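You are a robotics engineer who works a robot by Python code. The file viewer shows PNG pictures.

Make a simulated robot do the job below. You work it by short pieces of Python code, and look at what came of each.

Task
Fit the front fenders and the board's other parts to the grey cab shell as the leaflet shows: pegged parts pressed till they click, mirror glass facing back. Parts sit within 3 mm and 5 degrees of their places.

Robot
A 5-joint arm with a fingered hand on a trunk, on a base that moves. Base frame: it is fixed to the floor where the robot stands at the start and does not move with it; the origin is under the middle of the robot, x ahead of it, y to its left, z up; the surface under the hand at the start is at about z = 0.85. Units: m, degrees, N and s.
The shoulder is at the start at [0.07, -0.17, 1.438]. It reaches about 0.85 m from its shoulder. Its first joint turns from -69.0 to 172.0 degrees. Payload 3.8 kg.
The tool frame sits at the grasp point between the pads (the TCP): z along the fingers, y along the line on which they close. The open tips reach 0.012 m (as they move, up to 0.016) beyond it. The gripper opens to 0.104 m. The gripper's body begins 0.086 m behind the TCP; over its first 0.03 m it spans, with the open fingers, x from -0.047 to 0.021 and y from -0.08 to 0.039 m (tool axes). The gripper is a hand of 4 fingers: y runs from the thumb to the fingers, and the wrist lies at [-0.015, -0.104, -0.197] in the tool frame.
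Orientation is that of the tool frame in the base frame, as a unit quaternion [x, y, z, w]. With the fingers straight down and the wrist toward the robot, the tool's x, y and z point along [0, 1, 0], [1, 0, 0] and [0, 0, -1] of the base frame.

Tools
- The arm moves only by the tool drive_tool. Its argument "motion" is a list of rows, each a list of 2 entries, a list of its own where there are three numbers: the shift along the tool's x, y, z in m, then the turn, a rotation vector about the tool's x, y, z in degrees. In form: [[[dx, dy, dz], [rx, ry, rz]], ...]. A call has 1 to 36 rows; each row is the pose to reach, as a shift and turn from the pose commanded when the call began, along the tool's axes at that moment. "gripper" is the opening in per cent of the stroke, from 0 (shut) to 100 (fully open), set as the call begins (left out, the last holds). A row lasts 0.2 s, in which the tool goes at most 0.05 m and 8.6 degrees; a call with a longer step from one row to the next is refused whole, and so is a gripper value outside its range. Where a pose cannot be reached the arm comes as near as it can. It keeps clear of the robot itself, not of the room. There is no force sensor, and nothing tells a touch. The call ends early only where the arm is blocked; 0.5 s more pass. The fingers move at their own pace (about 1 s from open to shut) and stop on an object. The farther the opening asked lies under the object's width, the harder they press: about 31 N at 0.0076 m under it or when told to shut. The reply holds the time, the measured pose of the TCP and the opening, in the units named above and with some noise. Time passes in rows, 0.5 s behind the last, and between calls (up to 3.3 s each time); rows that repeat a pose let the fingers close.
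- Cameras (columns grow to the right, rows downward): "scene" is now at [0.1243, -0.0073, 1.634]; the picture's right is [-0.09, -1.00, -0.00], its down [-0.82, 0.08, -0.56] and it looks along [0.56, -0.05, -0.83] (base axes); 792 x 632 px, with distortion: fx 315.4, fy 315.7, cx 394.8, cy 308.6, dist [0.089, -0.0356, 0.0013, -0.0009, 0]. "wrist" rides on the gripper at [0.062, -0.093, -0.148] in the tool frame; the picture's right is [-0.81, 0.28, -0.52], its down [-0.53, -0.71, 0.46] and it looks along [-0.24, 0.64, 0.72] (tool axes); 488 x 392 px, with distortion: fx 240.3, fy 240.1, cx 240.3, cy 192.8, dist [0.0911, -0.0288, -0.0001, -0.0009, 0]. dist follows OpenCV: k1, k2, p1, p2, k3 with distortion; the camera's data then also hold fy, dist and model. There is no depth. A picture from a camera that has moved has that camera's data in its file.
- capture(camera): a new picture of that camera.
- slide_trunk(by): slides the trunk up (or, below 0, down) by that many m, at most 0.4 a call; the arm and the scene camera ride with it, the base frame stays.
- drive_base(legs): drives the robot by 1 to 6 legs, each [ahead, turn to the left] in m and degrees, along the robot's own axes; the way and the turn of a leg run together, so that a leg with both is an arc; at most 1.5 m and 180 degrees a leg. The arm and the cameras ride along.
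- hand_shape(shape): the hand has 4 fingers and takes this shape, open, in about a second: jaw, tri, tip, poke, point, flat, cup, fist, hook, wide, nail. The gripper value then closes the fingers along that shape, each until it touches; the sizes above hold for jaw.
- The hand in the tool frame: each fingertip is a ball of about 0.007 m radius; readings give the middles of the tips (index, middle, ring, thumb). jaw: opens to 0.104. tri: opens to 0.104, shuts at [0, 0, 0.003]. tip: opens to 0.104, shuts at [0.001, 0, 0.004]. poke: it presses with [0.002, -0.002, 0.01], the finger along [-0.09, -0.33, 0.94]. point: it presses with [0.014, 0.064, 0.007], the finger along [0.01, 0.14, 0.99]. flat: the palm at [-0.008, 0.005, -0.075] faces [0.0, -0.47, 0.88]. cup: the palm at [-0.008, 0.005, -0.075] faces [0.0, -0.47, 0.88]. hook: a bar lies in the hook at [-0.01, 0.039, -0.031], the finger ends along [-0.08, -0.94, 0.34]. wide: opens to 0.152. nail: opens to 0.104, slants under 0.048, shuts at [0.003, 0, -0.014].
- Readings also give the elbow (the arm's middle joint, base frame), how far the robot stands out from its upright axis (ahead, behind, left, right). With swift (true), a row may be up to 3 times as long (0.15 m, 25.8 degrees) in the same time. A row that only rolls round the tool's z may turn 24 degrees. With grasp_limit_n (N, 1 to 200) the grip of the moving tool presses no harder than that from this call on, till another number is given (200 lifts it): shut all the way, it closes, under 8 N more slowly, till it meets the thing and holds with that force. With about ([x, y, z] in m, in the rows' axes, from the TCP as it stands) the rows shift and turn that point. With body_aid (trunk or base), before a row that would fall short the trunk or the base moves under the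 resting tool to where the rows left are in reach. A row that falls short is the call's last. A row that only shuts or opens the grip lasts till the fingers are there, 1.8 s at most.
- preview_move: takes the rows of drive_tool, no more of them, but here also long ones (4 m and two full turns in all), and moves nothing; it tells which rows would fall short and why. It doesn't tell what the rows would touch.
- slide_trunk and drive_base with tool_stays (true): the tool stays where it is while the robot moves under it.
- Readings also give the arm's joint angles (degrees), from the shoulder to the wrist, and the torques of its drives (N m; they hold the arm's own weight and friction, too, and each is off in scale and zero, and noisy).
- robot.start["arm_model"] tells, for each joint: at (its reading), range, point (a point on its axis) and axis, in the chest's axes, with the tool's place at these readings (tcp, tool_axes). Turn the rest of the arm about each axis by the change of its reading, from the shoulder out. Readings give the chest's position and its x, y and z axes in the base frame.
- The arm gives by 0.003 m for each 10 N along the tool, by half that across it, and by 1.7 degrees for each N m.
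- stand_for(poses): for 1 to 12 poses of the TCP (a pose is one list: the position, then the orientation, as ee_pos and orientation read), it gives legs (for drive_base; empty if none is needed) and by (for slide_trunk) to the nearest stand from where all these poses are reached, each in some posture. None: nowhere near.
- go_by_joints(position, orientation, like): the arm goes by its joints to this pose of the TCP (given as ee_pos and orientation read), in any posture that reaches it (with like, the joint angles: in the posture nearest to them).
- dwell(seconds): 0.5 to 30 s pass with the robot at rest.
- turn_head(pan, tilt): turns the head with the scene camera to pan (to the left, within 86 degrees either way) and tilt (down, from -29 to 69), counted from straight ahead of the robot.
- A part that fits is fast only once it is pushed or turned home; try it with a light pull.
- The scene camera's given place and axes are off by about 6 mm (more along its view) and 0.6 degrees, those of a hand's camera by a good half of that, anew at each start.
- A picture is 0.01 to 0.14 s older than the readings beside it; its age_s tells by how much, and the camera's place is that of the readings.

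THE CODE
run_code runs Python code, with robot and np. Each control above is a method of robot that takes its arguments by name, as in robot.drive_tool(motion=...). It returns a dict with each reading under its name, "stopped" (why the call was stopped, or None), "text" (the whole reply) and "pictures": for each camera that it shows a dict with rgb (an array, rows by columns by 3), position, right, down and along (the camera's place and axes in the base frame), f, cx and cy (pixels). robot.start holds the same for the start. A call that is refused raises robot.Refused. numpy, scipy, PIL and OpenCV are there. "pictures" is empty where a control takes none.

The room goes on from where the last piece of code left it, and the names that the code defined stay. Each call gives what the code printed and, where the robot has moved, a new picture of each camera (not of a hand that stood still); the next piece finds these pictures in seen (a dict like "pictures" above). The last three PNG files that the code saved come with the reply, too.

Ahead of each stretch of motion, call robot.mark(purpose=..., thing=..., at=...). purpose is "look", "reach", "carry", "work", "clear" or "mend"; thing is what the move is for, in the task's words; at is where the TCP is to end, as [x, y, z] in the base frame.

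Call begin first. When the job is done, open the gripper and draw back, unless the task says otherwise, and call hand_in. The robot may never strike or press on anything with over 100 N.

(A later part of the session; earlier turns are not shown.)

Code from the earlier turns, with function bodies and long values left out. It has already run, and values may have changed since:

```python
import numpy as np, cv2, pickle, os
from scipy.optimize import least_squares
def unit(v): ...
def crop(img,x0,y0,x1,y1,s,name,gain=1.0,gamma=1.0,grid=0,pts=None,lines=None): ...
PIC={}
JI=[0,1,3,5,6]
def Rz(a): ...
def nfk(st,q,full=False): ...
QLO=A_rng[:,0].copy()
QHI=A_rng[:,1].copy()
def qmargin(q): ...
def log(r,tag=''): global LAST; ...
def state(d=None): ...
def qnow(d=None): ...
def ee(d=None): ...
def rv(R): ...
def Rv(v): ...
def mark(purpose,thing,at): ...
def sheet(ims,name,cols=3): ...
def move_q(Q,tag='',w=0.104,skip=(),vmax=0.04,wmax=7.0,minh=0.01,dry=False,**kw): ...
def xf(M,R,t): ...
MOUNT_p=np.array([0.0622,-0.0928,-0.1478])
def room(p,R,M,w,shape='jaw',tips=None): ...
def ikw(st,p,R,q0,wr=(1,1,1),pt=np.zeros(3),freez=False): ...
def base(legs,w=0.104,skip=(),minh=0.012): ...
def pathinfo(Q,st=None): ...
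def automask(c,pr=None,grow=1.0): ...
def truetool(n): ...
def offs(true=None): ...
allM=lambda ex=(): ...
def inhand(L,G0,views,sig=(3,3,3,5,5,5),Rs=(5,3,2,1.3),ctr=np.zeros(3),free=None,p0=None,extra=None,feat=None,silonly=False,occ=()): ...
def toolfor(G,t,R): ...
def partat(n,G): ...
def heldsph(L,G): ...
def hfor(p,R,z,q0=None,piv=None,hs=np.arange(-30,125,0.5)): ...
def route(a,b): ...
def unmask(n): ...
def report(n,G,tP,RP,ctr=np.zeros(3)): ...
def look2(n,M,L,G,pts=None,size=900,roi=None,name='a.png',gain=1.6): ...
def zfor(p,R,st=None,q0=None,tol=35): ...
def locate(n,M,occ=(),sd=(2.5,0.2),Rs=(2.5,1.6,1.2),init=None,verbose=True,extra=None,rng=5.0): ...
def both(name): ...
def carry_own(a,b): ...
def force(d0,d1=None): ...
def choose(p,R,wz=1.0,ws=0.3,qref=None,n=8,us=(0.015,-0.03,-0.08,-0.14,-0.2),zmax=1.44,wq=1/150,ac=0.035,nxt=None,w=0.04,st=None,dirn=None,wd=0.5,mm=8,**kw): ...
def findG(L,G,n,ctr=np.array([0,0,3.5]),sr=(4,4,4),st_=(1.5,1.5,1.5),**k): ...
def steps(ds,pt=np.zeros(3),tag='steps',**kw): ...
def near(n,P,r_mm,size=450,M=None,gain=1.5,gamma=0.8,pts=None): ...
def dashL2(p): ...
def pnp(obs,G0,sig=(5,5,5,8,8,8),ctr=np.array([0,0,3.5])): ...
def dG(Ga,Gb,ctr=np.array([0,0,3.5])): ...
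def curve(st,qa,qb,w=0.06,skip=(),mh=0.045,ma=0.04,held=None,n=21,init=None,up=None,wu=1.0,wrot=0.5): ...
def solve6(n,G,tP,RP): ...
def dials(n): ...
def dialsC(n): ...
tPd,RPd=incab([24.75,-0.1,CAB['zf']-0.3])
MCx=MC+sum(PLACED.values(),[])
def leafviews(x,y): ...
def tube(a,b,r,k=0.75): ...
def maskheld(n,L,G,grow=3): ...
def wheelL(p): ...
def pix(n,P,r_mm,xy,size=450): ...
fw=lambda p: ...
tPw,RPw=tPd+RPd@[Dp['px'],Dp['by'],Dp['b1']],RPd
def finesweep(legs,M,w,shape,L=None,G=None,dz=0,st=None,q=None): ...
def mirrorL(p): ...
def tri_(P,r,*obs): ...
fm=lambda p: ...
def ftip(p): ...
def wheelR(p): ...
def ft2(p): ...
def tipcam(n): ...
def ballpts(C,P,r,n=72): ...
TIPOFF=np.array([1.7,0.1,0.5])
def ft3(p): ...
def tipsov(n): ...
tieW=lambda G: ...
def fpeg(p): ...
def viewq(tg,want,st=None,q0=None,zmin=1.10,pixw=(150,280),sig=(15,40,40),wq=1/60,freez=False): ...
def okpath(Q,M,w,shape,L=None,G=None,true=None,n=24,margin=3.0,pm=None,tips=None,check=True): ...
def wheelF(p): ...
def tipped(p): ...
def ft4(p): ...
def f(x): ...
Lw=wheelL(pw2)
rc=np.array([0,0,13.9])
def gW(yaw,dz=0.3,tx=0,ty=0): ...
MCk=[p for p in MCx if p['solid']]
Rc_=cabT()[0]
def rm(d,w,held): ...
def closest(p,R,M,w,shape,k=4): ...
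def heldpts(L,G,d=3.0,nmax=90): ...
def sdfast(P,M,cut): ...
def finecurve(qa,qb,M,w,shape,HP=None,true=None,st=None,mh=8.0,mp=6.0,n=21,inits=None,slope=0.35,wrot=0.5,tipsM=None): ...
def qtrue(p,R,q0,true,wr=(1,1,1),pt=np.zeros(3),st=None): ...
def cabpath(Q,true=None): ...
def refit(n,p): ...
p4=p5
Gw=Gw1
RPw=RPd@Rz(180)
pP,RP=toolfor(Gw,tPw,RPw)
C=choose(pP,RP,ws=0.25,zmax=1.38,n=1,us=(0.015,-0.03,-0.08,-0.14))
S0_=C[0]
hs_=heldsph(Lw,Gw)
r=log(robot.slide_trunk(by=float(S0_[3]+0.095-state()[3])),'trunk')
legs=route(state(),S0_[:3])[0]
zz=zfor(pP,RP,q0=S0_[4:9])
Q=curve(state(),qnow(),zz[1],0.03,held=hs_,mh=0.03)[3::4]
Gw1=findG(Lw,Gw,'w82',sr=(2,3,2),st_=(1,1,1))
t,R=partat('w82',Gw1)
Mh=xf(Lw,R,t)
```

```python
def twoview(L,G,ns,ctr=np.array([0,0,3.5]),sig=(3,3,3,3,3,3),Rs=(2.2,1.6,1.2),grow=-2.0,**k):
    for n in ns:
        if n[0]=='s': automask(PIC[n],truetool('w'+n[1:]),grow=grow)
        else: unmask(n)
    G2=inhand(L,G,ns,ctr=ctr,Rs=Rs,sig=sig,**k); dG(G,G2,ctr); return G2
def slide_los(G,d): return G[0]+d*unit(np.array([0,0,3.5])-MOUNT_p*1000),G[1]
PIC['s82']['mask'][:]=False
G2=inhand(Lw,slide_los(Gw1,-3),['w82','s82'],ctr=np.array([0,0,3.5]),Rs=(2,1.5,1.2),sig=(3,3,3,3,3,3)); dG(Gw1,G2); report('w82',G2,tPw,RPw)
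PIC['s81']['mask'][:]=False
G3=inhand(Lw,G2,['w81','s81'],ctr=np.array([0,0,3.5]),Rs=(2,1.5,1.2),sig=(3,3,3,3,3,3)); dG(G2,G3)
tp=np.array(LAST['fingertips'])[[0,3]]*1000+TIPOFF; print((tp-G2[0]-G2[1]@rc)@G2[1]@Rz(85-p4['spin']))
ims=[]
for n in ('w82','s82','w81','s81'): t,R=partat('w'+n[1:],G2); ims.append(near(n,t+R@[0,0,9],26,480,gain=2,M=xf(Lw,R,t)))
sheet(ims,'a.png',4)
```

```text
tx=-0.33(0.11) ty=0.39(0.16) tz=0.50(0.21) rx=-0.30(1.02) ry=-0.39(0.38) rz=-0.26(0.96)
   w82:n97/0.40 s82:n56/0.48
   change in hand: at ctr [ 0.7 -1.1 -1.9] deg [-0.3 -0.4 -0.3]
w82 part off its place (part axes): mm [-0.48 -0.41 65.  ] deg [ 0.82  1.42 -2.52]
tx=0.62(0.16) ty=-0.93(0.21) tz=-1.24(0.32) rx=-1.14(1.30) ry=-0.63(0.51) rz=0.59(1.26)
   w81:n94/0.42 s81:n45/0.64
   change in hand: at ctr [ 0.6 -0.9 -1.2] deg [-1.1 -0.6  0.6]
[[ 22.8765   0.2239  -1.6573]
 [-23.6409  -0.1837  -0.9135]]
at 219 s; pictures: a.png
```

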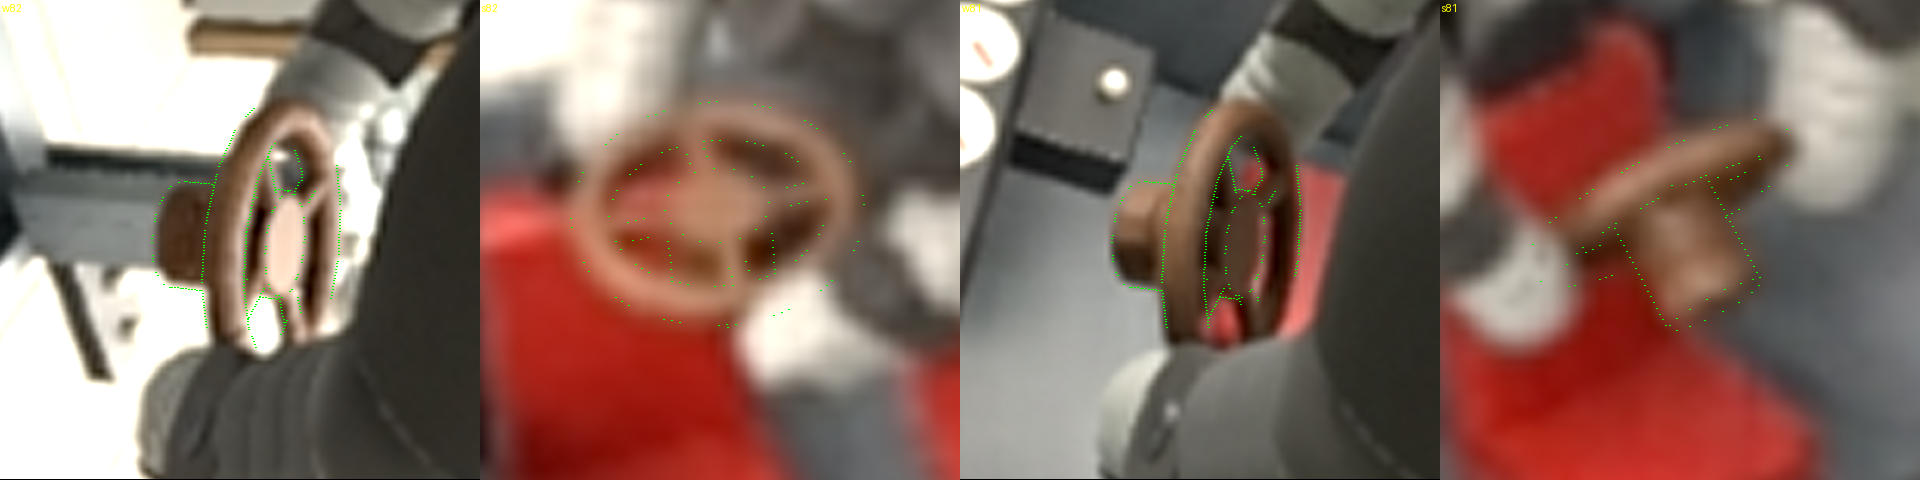

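```python
Gw=G2; e=report('w82',Gw,tPw,RPw); pt82,Rt82=truetool('w82'); print(room(pt82*1000-[0,0,e[2]-2],Rt82,MCk,30,'tip',LAST['fingertips']))
def lookW(name,prev,G):
    both(name); n,s='w'+name,'s'+name; maskheld(n,Lw,G); locate(n,MCx,init=carry_own('w'+prev,n),rng=2.5); unmask(n)
    t,R=partat(n,G); locate(s,MCx,occ=xf(Lw,R,t),sd=(1.,0.02),rng=0,verbose=False,init=PIC['s'+prev]['own']); PIC[s]['mask'][:]=False
    G2=inhand(Lw,G,[n,s],ctr=np.array([0,0,3.5]),Rs=(2,1.5,1.2),sig=(1.5,1.5,1.5,2,2,2),occ=MCx); dG(G,G2); report(n,G,tPw,RPw); report(n,G2,tPw,RPw); t,R=partat(n,G2); Mh=xf(Lw,R,t)
    sheet([near(n,tPw+[0,0,10],24,480,gain=2.2),near(n,tPw+[0,0,10],24,480,gain=2.2,M=Mh+MCx),near(s,tPw+[0,0,10],28,480,gain=2),near(s,tPw+[0,0,10],28,480,gain=2,M=Mh+MCx)],'a.png',4); return G2
r=log(robot.slide_trunk(by=-(e[2]-8.5)/1000),'trunk'); print(r['stopped'],state()); G2=lookW('83','82',Gw)
```

```text
w82 part off its place (part axes): mm [-0.48 -0.41 65.  ] deg [ 0.82  1.42 -2.52]
{'index': -1.4, 'middle': 25.4, 'ring': 29.2, 'thumb': 15.5, 'palm': 20.5, 'wrist': 29.9, 'cam': 26.0}
None [-0.0775 -0.4391 25.7995  1.2791]
w83 n 2512 mad 0.49 true-cam [-0.2  1.3 -1.5] [ 0.11  0.08 -0.04] true-ee [0.1 1.9 0. ] true-fk [-0.2  1.3 -1.5]
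tx=0.11(0.11) ty=-0.24(0.17) tz=-0.56(0.20) rx=-0.69(0.96) ry=-0.42(0.38) rz=-0.04(0.88)
   w83:n102/0.35 s83:n58/0.50
   change in hand: at ctr [ 0.1 -0.2 -0.6] deg [-0.7 -0.4 -0. ]
w83 part off its place (part axes): mm [-0.49 -1.52  9.04] deg [ 0.63  1.79 -2.63]
w83 part off its place (part axes): mm [-0.68 -1.2   9.38] deg [ 0.36  1.22 -2.14]
at 220 s; pictures: scene, wrist, a.png
```

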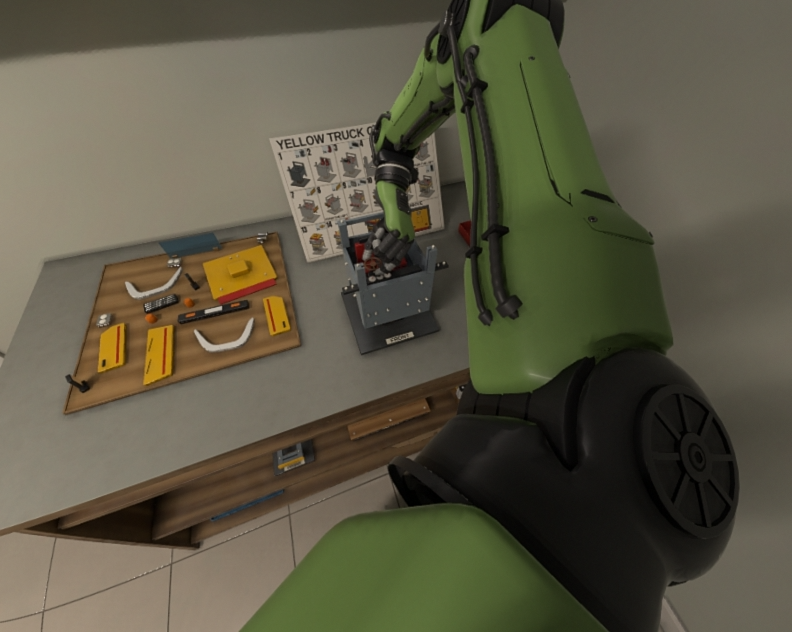

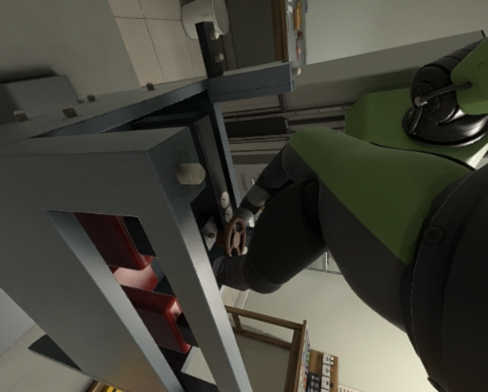

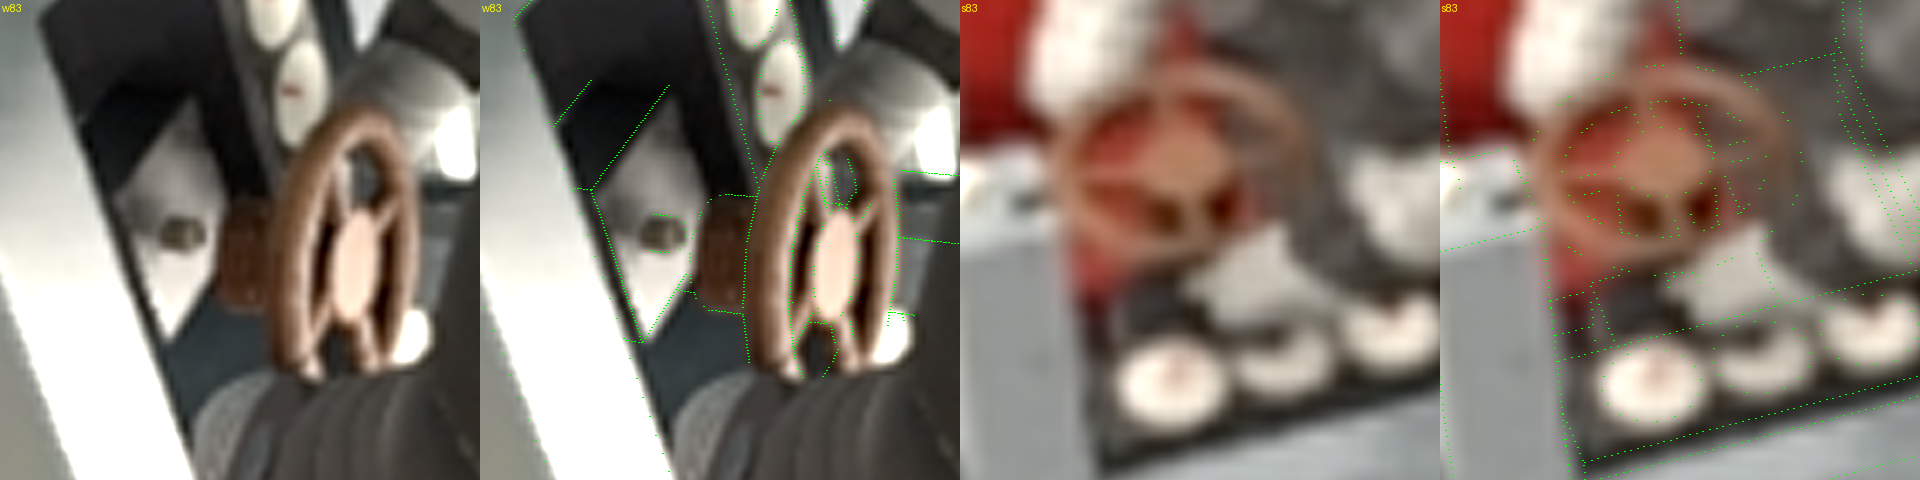

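```python
Gw=(0.5*(Gw[0]+G2[0]),G2[1]); e=report('w83',Gw,tPw,RPw); mark('work','steering wheel',toolfor(Gw,tPw,RPw)[0])
steps([RPw@(np.array([0,0,7.2])-e)],pt=Gw[0]/1000); G2=lookW('84','83',Gw)
```

```text
w83 part off its place (part axes): mm [-0.58 -1.36  9.21] deg [ 0.36  1.22 -2.14]
steps asked [-0.6 -1.4 -2. ] went [-0.2 -1.7 -2.3] w 0.0289 None
w84 n 2461 mad 0.51 true-cam [-0.4  1.8 -1.5] [0.15 0.04 0.04] true-ee [-0.2  0.4 -2.5] true-fk [-0.4  1.8 -1.5]
tx=-0.09(0.11) ty=0.19(0.17) tz=0.05(0.21) rx=0.00(0.99) ry=-0.00(0.41) rz=0.13(0.92)
   w84:n99/0.33 s84:n59/0.45
   change in hand: at ctr [-0.1  0.2  0.1] deg [ 0.  -0.   0.1]
w84 part off its place (part axes): mm [-0.27 -0.07  6.85] deg [ 0.32  1.13 -2.15]
w84 part off its place (part axes): mm [-0.03 -0.12  6.87] deg [ 0.33  1.04 -2.25]
at 221 s; pictures: scene, wrist, a.png
```

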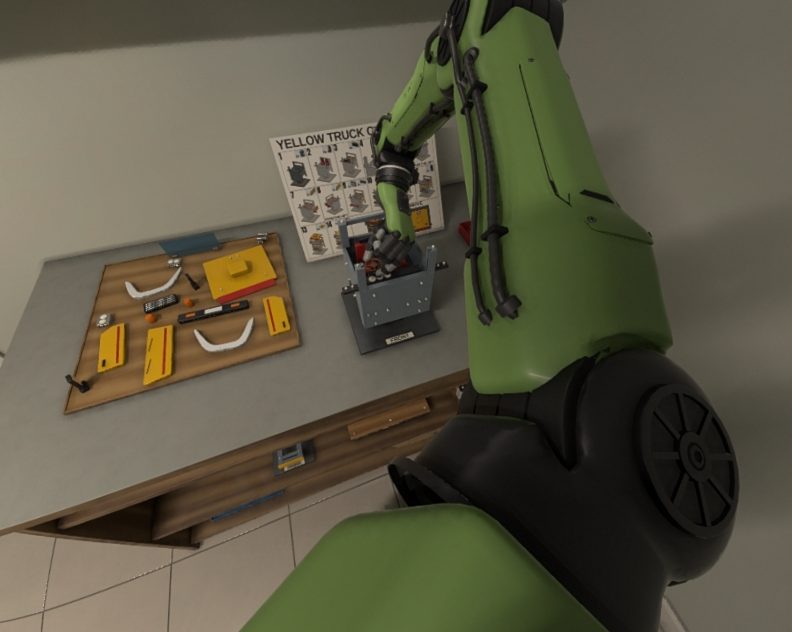

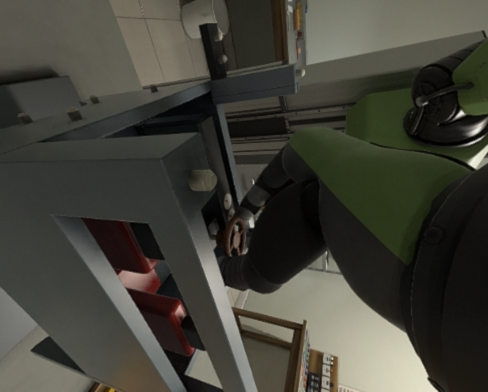

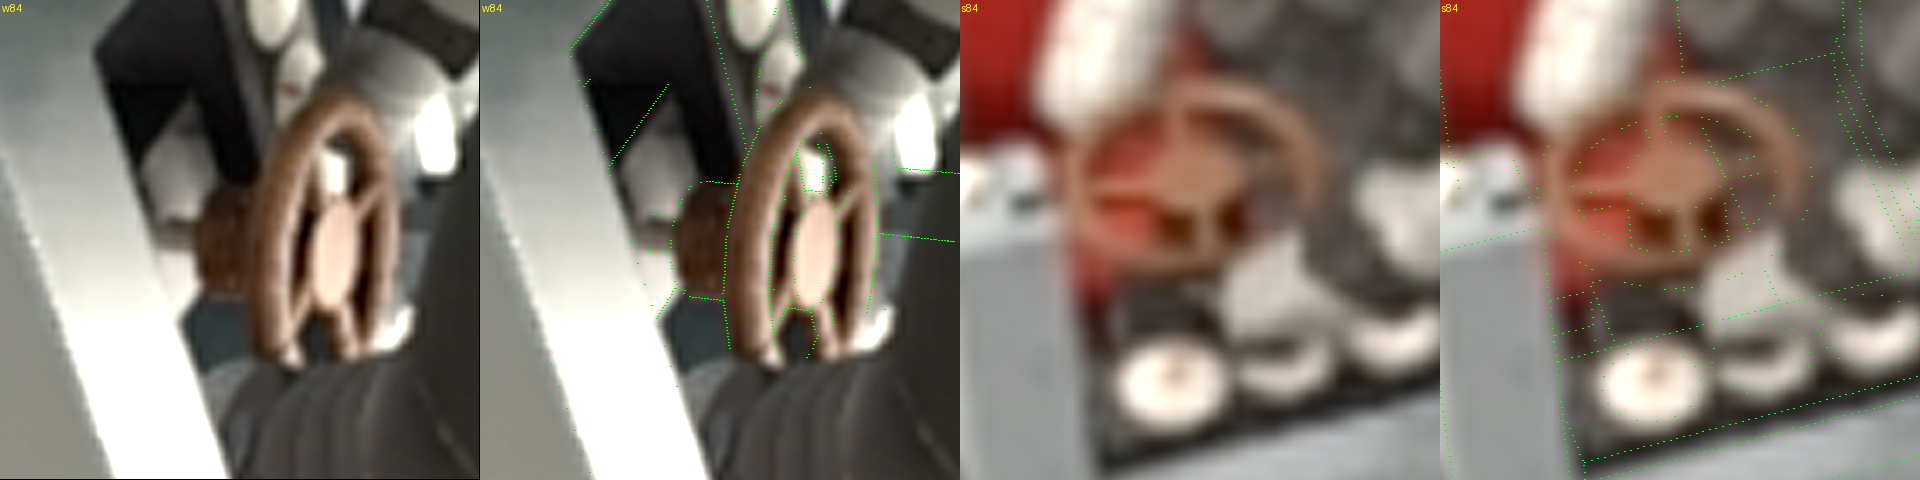

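```python
r=log(robot.slide_trunk(by=-0.0036),'trunk'); print(r['stopped'],state(),r['gripper_width']); G2=lookW('85','84',Gw)
```

```text
None [-0.078  -0.4389 25.7995  1.2792] 0.0286
w85 n 2434 mad 0.53 true-cam [-0.5  1.6 -1.2] [ 0.13  0.11 -0.07] true-ee [ 0.2  1.7 -1.6] true-fk [-0.5  1.6 -1.2]
tx=-0.06(0.11) ty=-0.19(0.18) tz=-0.47(0.23) rx=-0.40(0.95) ry=0.17(0.38) rz=0.65(0.80)
   w85:n97/0.31 s85:n58/0.58
   change in hand: at ctr [-0.1 -0.2 -0.5] deg [-0.4  0.2  0.7]
w85 part off its place (part axes): mm [0.04 0.33 5.46] deg [ 0.34  1.2  -2.13]
w85 part off its place (part axes): mm [-0.03  0.63  5.85] deg [ 0.68  0.53 -2.36]
at 221 s; pictures: scene, wrist, a.png
```

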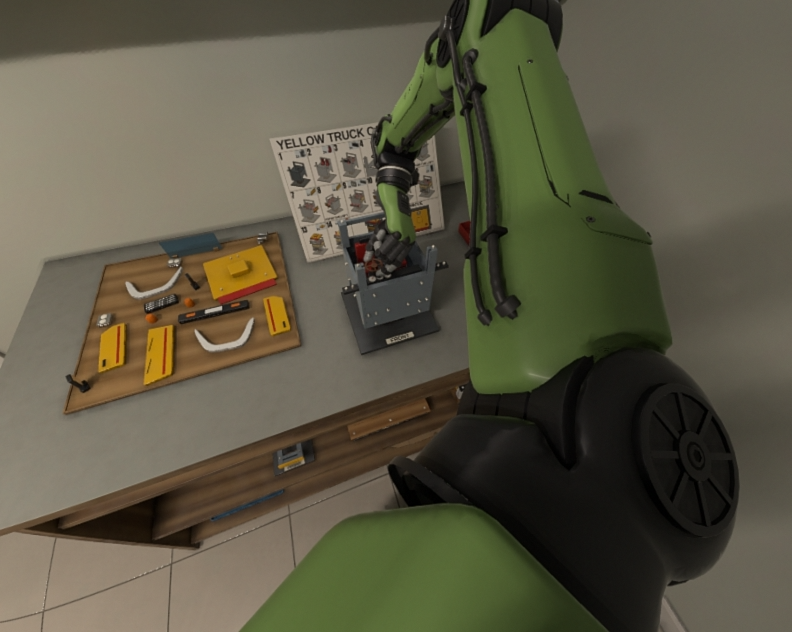

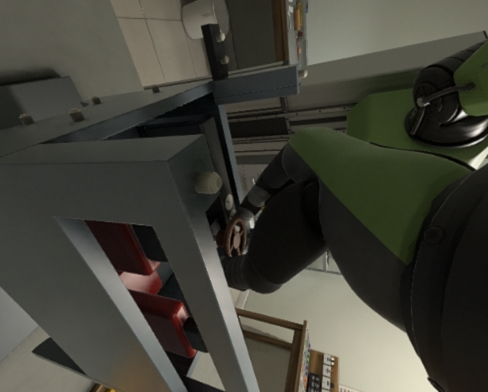

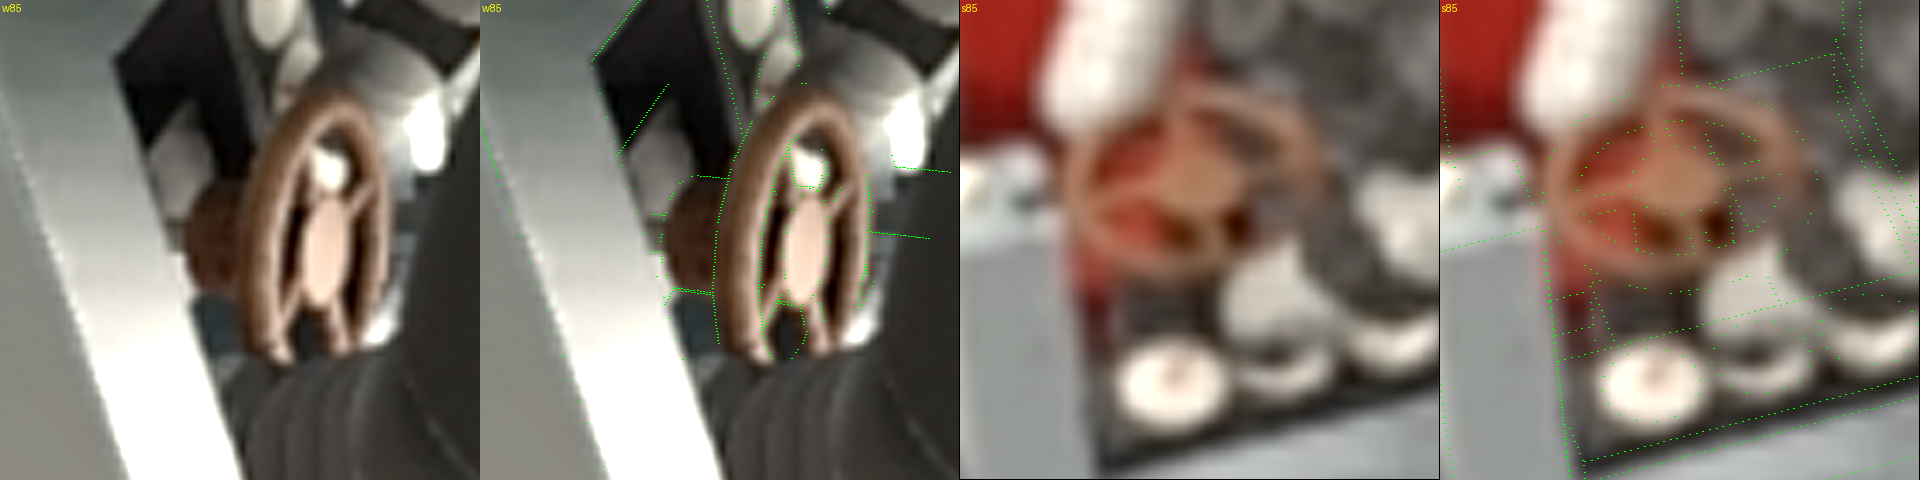

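```python
steps([(0,0.2,-1.2),(0,0.3,-2.3)],pt=Gw[0]/1000); G2=lookW('86','85',Gw)
```

```text
steps asked [ 0.   0.3 -2.3] went [-1.7  0.6 -0.9] w 0.0294 None
w86 n 2380 mad 0.51 true-cam [ 0.   1.  -0.5] [ 0.06  0.02 -0.03] true-ee [-1.2  1.  -0.6] true-fk [ 0.   1.  -0.5]
tx=-0.09(0.12) ty=-0.67(0.19) tz=-0.56(0.25) rx=-0.52(0.97) ry=0.67(0.44) rz=0.84(0.81)
   w86:n100/0.41 s86:n55/0.60
   change in hand: at ctr [-0.1 -0.7 -0.6] deg [-0.5  0.7  0.8]
w86 part off its place (part axes): mm [1.23 0.37 5.17] deg [ 0.35  1.04 -2.06]
w86 part off its place (part axes): mm [0.71 0.72 5.67] deg [ 1.23  0.29 -2.35]
at 222 s; pictures: scene, wrist, a.png
```

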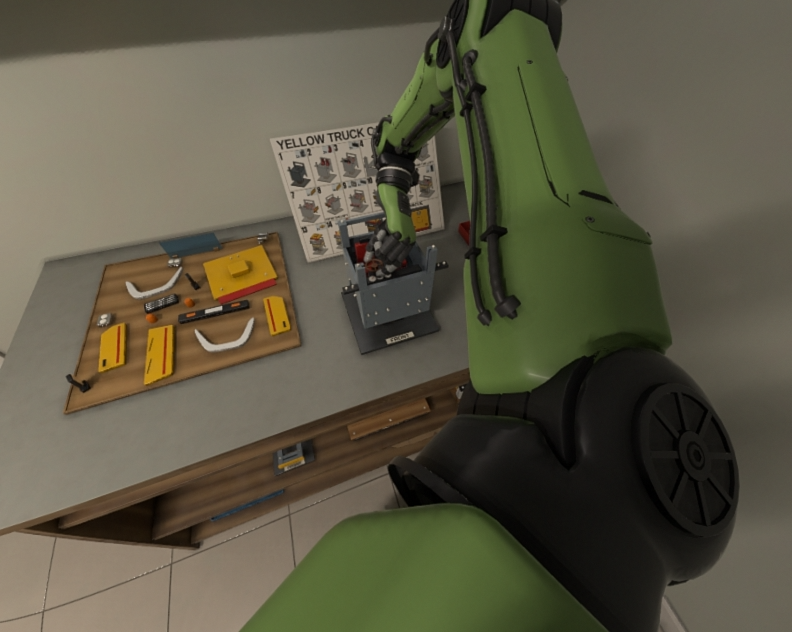

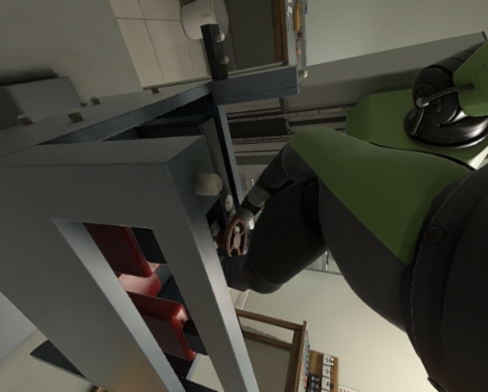

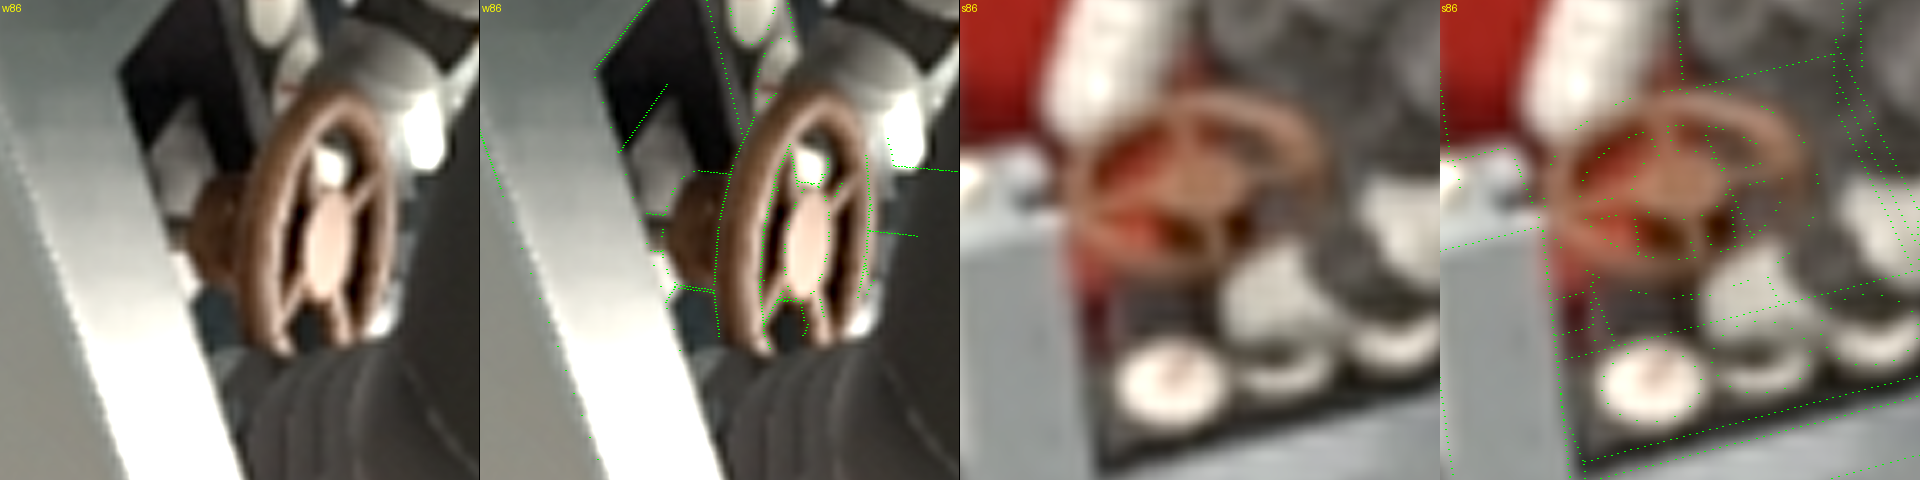

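```python
for n in ('82','83','84','85','86'):
    d=PIC['w'+n]['read']; print(n,np.array(d['joint torques'])[JI],force(PIC['w83']['read'],d),qnow(d),state(d)[3].round(4),(ee(d)[0]*1000).round(1),(truetool('w'+n)[0]*1000).round(1),d['fingertips'][0],d['fingertips'][3])
closest(truetool('w86')[0]*1000,truetool('w86')[1],MCk,30,'tip')
sheet([crop(PIC[n],205,195,265,275,7,None,2.0,0.8) for n in ('w83','w84','w85','w86')],'a.png',4)
sheet([crop(PIC[n],355,245,400,290,10,None,2.0,0.8) for n in ('s83','s84','s85','s86')],'b.png',4)
```

```text
82 [15.22  3.24 -3.25  0.83  0.23] [ 0.  -1.1  0.3] [-60.3 137.4  68.6  93.6 -31.3] 1.3352 [ 469.4 -562.2 1100.5] [ 469.3 -561.8 1100.2] [-0.0001, 0.0227, 0.0044] [0.0002, -0.0238, 0.0029]
83 [14.32  3.72 -3.38  0.81  0.13] [0. 0. 0.] [-60.  137.3  68.9  93.4 -31.4] 1.2791 [ 469.  -562.7 1044.2] [ 469.2 -560.8 1044.2] [-0.0001, 0.0227, 0.0044] [0.0002, -0.0238, 0.0029]
84 [14.47  3.34 -3.6   0.84  0.14] [ 0.2 -1.3  0.5] [-60.3 137.1  68.8  93.3 -31.6] 1.2791 [ 469.1 -562.5 1044.3] [ 468.9 -562.1 1041.8] [-0.0001, 0.0227, 0.0044] [0.0002, -0.0238, 0.0029]
85 [12.23  3.52 -3.12  0.25  0.2 ] [-0.2  0.1 -4.5] [-60.6 137.1  68.6  93.2 -31.8] 1.2792 [ 468.3 -564.1 1042. ] [ 468.5 -562.5 1040.4] [-0.0016, 0.021, 0.0035] [0.0002, -0.0238, 0.0029]
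86 [11.18  2.22 -2.86 -0.25  0.35] [-0.3 -2.5 -8.3] [-60.7 137.1  68.6  93.4 -31.9] 1.2784 [ 468.6 -563.5 1040.8] [ 467.4 -562.5 1040.2] [0.0004, 0.0201, 0.0039] [0.0002, -0.0238, 0.0029]
   index [ 2. 22.  4.  7.] cab [  24.   26. 1035.] d 1.8 obj [ 15. -56. 978.] [  34.   56. 1026.]
   thumb [  2. -23.   3.   7.] cab [  68.   36. 1037.] d 16.2 obj [  33.   20. 1007.] [  54.   44. 1018.]
   palm [  8.  24. -86.  16.] cab [  36.  -36. 1098.] d 19.5 obj [   7.  -60. 1028.] [  14.  -60. 1085.]
   cam [  64.  -93. -148.   15.] cab [ 169.  -90. 1110.] d 26.6 obj [ 126.  -75. 1028.] [ 140.  -60. 1085.]
at 222 s; pictures: a.png, b.png
```

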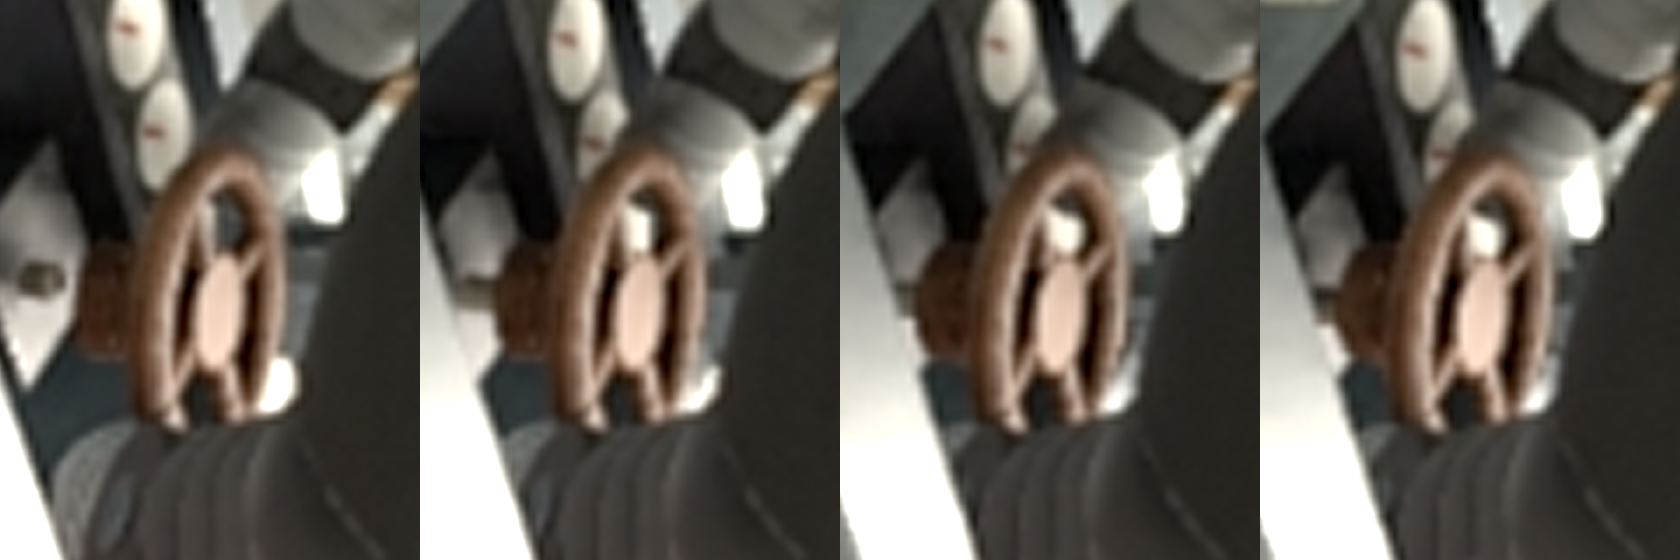

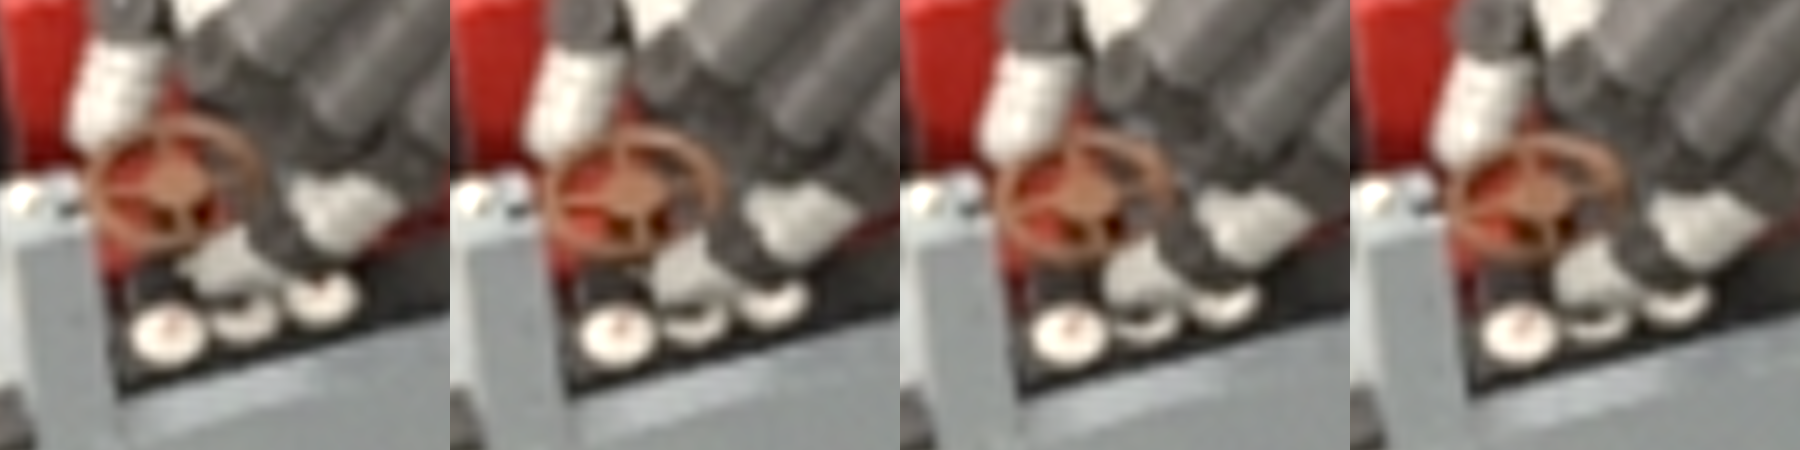

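```python
tr84=truetool('w84'); st=state(); q=qnow(); p0,R0=nfk(st,q); ptw=Gw[0]/1000
Rn=Rv(Rc_@[0,9,0])@R0; pn=p0+R0@ptw+[0,-0.0003,0.0052]-Rn@ptw
for wr in ((1,1,1),):
    qn=ikw(st,pn,Rn,q,wr,ptw); P,R=nfk(st,qn); print(qn.round(1),'turn (cab axes)',(rv(R@R0.T)@Rc_).round(1))
_,_,dp,dR=offs(truetool('w86')); Rt=dR@R; pt=(tPw+[0,0,2.0])-Rt@Gw[0]; print(room(pt,Rt,MCk,30,'tip')); print(rv(RPw.T@Rt@Gw[1]).round(1))
```

```text
[-63.5 140.3  64.2  99.  -30.5] turn (cab axes) [-3.4  3.5  2.4]
{'index': 0.2, 'middle': 28.7, 'ring': 27.9, 'thumb': 13.9, 'palm': 22.4, 'wrist': 27.6, 'cam': 31.0}
[ 3.8 -2.3  0.3]
at 222 s; pictures: none, as the robot has not moved
```

```python
Rn=Rv(Rc_@[-7.5,7.2,6])@R0; pn=p0+R0@ptw+[0.0,-0.0003,0.0058]-Rn@ptw
qn=ikw(st,pn,Rn,q,(1,1,1),ptw); P,R=nfk(st,qn); print(qn.round(1),'turn (cab axes)',(rv(R@R0.T)@Rc_).round(1))
Rt=dR@R; pt=(tPw+[0,0,2.2])-Rt@Gw[0]; r=room(pt,Rt,MCk,30,'tip'); print(r); assert r['cam']>15 and r['wrist']>15 and r['palm']>10
qu=ikw(st,p0+[0,-0.0003,0.0058],R0,q,(1,1,1),ptw); print(qmargin(qn))
assert qmargin(qn)>1.0
d0=PIC['w84']['read']; move_q([qu]+[ikw(st,p0+R0@ptw+[0,-0.0003,0.0058]-Rv(Rc_@np.array([-7.5,7.2,6])*k)@R0@ptw,Rv(Rc_@np.array([-7.5,7.2,6])*k)@R0,q,(1,1,1),ptw) for k in (0.25,0.5,0.75,1)],'tilt',w=0.03,skip=('cab',),vmax=0.004,wmax=3)
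G2=lookW('87','86',Gw)
```

```text
[-68.3 144.2  57.8 105.9 -30. ] turn (cab axes) [-7.2  7.6  5.8]
{'index': 2.3, 'middle': 31.1, 'ring': 26.8, 'thumb': 12.9, 'palm': 17.1, 'wrist': 24.5, 'cam': 40.9}
-2.3320558672499914
Traceback (most recent call last):
  File "code189", line 5, in <module>
    assert qmargin(qn)>1.0
           ^^^^^^^^^^^^^^^
AssertionError
at 222 s; pictures: none, as the robot has not moved
```

```python
steps([(0,0,3),(0,0,7),(0,0,12),(0,0,17)],pt=ptw,tag='unload'); print(force(PIC['w84']['read'])); G2=lookW('87','86',Gw); print(LAST['fingertips'])
RPt=Rv(Rc_@[-3,8.5,0])@RPw; pT,RT=toolfor(G2,tPw+[0,0,2],RPt); print(room(pT*1000,RT,MCk,30,'tip'))
print(zfor(pT,RT,q0=qnow()))
for z in (1.279,1.24,1.2): print(z,[(round(h,1),q_.round(0).tolist()) for h,q_ in hfor(pT,RT,z,qnow())])
st=state()
for d in (0.02,0.04,0.06,-0.03):
    s=st.copy(); s[0]+=d*np.cos(np.radians(s[2])); s[1]+=d*np.sin(np.radians(s[2])); print(d,zfor(pT,RT,st=s,q0=qnow()))
```

```text
unload asked [ 0  0 17] went [ 2.2  0.1 13.7] w 0.0309 None
[0.3 0.2 1.3]
w87 n 2514 mad 0.55 true-cam [-0.3  0.5 -2. ] [0.08 0.09 0.  ] true-ee [-0.2  1.7 -1.8] true-fk [-0.3  0.5 -2. ]
tx=-0.19(0.11) ty=-0.25(0.16) tz=-0.60(0.20) rx=-0.41(0.91) ry=-0.05(0.34) rz=-0.16(0.86)
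   w87:n106/0.36 s87:n60/0.46
   change in hand: at ctr [-0.2 -0.2 -0.6] deg [-0.4 -0.1 -0.2]
w87 part off its place (part axes): mm [-0.69  0.75 17.4 ] deg [ 0.1   0.44 -2.26]
w87 part off its place (part axes): mm [-0.94  0.95 17.97] deg [ 0.1   0.24 -1.86]
[[0.0, 0.0216, 0.0037], [-0.0082, -0.0031, -0.0543], [-0.0249, -0.0064, -0.0626], [0.0002, -0.0238, 0.0029]]
{'index': 1.8, 'middle': 29.6, 'ring': 29.7, 'thumb': 12.8, 'palm': 10.9, 'wrist': 17.1, 'cam': 32.2}
None
1.279 []
1.24 [(np.float64(29.1), [-62.0, 136.0, 60.0, 108.0, -27.0])]
1.2 []
0.02 (np.float64(1.2420060102980193), array([-61.2774, 138.5265,  64.9597, 105.3254, -27.6479]), np.float64(-0.4534218642342724))
0.04 None
0.06 None
-0.03 None
at 223 s; pictures: scene, wrist, a.png
```

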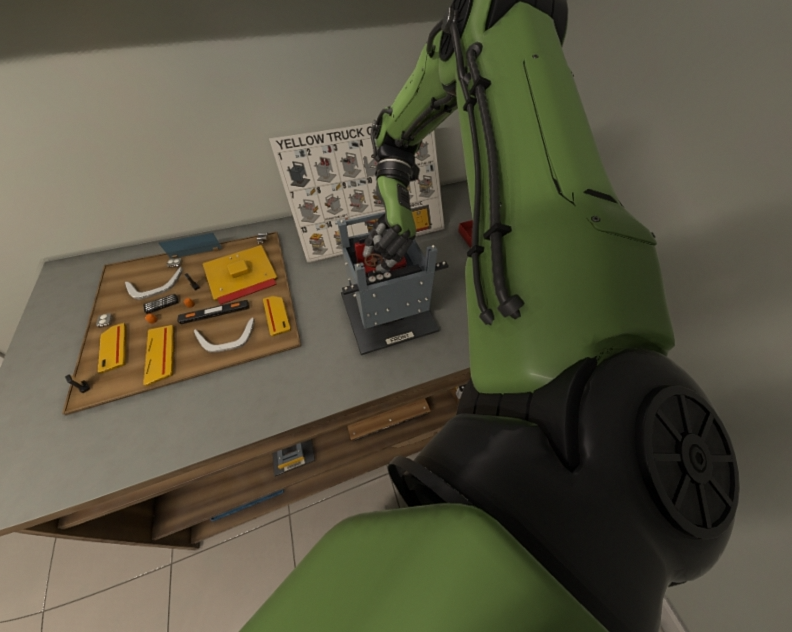

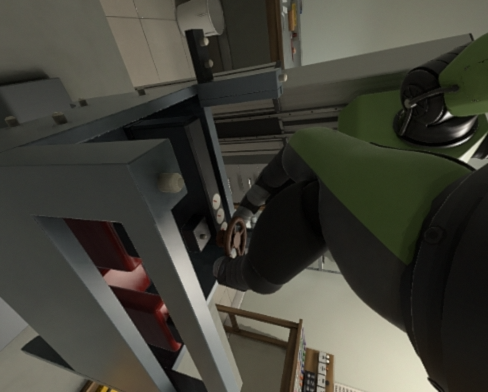

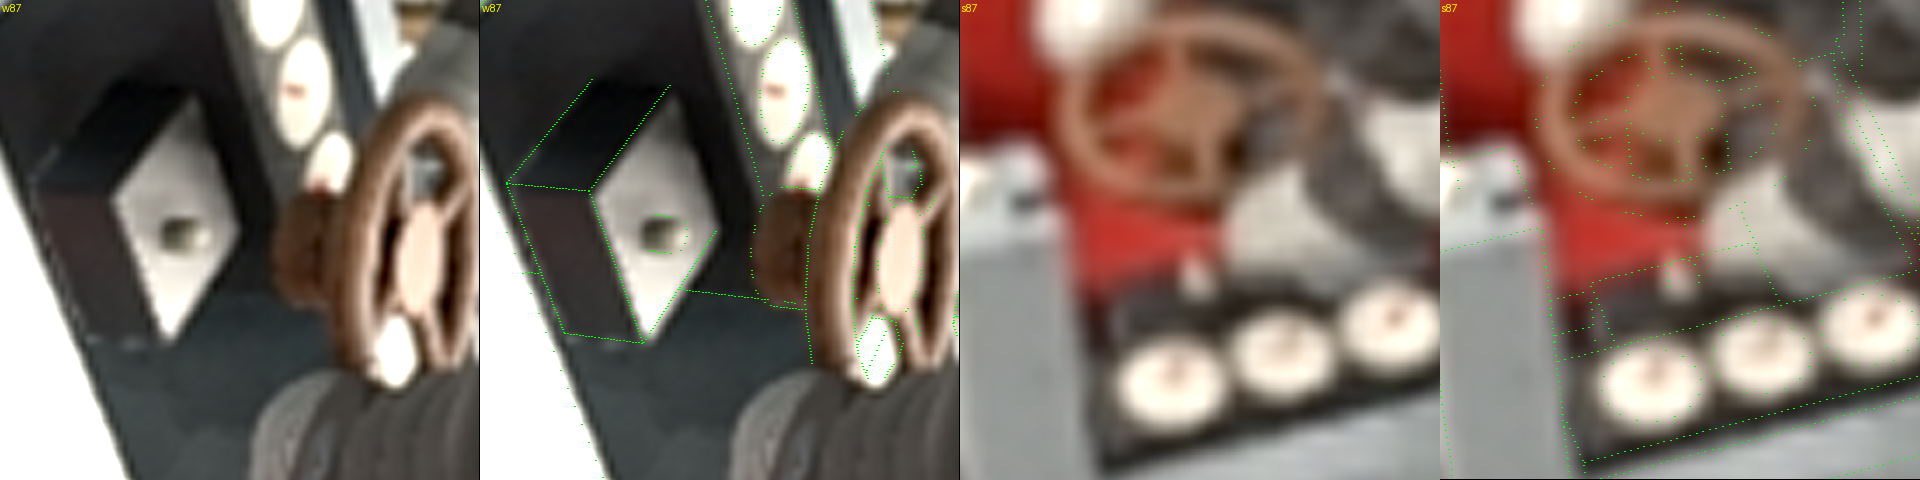

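```python
Gw=G2; tr=truetool('w87'); st,q0,dp,dR=offs(tr); ti_=np.array([0,21.6,3.7])+TIPOFF
def evalq(s,q):
    P,R=nfk(s,q); P=(P+dp)*1000; R=dR@R; t=P+R@Gw[0]; w=rv(R@Gw[1]@RPw.T)@Rc_; return t,w,(P+R@ti_)[2]-t[2],P,R
for d,z in ((0,1.279),(0,1.26),(0,1.24),(0,1.22),(0.012,1.26),(0.02,1.279),(0.02,1.26),(0.02,1.24),(0.03,1.279)):
    s=st.copy(); s[3]=z; s[0]+=d*np.cos(np.radians(s[2])); s[1]+=d*np.sin(np.radians(s[2]))
    def f(q):
        t,w,h,P,R=evalq(s,q); return np.r_[(t-tPw-[0,0,2])*10,(h-19)*1.0,max(0,np.hypot(w[0],w[1])-9.5)*5,max(0,abs(w[2])-3)*3,np.maximum(0,2-np.minimum(q-QLO,QHI-q))*5]
    o=least_squares(f,q0); t,w,h,P,R=evalq(s,o.x); r=room(P,R,MCk,30,'tip'); print(d,z,o.x.round(0),w.round(1),'index above hub foot %.1f'%h,{k:v for k,v in r.items() if v<20})
print(evalq(st,q0)[1:3])
```

```text
0 1.279 [-64. 142.  65.  97. -25.] [-8.9  3.5 -1.9] index above hub foot 13.6 {'index': 0.4, 'thumb': 13.0}
0 1.26 [-64. 142.  62. 103. -26.] [-7.9  5.4  0.5] index above hub foot 14.3 {'index': 1.1, 'thumb': 12.7}
0 1.24 [-64. 143.  59. 108. -28.] [-6.4  7.1  3. ] index above hub foot 14.8 {'index': 1.6, 'thumb': 12.4, 'palm': 15.1}
0 1.22 [-62. 143.  59. 111. -27.] [-5.7  7.6  3. ] index above hub foot 14.9 {'index': 1.7, 'thumb': 12.4, 'palm': 13.5}
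0.012 1.26 [-64. 141.  63. 104. -27.] [-6.   7.4  0.6] index above hub foot 14.9 {'index': 1.6, 'thumb': 12.6, 'palm': 15.3}
0.02 1.279 [-64. 139.  66.  99. -26.] [-6.4  7.1 -2.2] index above hub foot 14.7 {'index': 1.5, 'thumb': 12.9, 'palm': 18.0}
0.02 1.26 [-64. 140.  64. 105. -29.] [-4.1  8.6  0.8] index above hub foot 15.1 {'index': 1.9, 'thumb': 12.5, 'palm': 11.3, 'wrist': 17.9}
0.02 1.24 [-62. 139.  63. 107. -29.] [-2.4  9.3  1.4] index above hub foot 15.2 {'index': 2.0, 'thumb': 11.8, 'palm': 8.1, 'wrist': 15.2}
0.03 1.279 [-64. 137.  67. 100. -27.] [-4.2  8.5 -2.1] index above hub foot 15.1 {'index': 1.9, 'thumb': 12.9, 'palm': 13.3, 'wrist': 18.5}
(array([-0.1026, -0.2427, -1.8641]), np.float64(11.607013338753632))
at 223 s; pictures: none, as the robot has not moved
```

```python
s=st.copy(); s[3]=1.238
def f(q):
    t,w,h,P,R=evalq(s,q); return np.r_[(t-tPw-[0,0,2.5])*10,(h-19)*1.0,max(0,np.hypot(w[0],w[1])-9.8)*5,max(0,abs(w[2])-2.5)*3,np.maximum(0,2.3-np.minimum(q-QLO,QHI-q))*5]
qs=least_squares(f,q0).x; print(qs,evalq(s,qs)[1:3]); okpath([qs],MCk,30,'tip',Lw,Gw,true=tr,margin=6,check=False)
move_q([qs],'tilt',w=0.03,skip=('cab',),vmax=0.012,wmax=4)
G2=lookW('88','87',Gw); e=report('w88',G2,tPw,RPw)
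```

```text
[-63.4918 142.9934  59.4808 108.0859 -27.1024] (array([-6.7643,  7.1478,  2.5482]), np.float64(14.851780708081947))
room {'index': (14.2, 0.0), 'part': (12.5, 0.0)} qm 2.5
5 rows {'hand': 0.191, 'at': 0.0, 'arm': 0.081, 'self': 0.249, 'qm': 2.5} every row is in reach
t 224.8 stop None | st [-0.0773 -0.4378 25.7995  1.2795] q [-63.7 143.   59.4 108.2 -27.1] 
  tcp [ 0.4719 -0.5613  1.0797] y [-0.9473 -0.2845  0.147 ] z [-0.2867  0.5494 -0.7848] w 0.0318 tip
w88 n 2169 mad 0.47 true-cam [-0.2  0.7 -2. ] [0.24 0.19 0.08] true-ee [-1.4  1.4 -2.2] true-fk [-0.2  0.7 -2. ]
tx=0.40(0.10) ty=0.03(0.15) tz=-0.45(0.20) rx=-0.75(0.86) ry=0.54(0.31) rz=0.08(0.81)
   w88:n102/0.24 s88:n56/0.48
   change in hand: at ctr [ 0.4  0.  -0.4] deg [-0.8  0.5  0.1]
w88 part off its place (part axes): mm [ 0.29 -0.32 43.15] deg [ 6.79 -7.41  2.69]
w88 part off its place (part axes): mm [ 0.2  0.4 43.3] deg [ 7.46 -7.87  3.15]
w88 part off its place (part axes): mm [ 0.2  0.4 43.3] deg [ 7.46 -7.87  3.15]
at 225 s; pictures: scene, wrist, a.png
```

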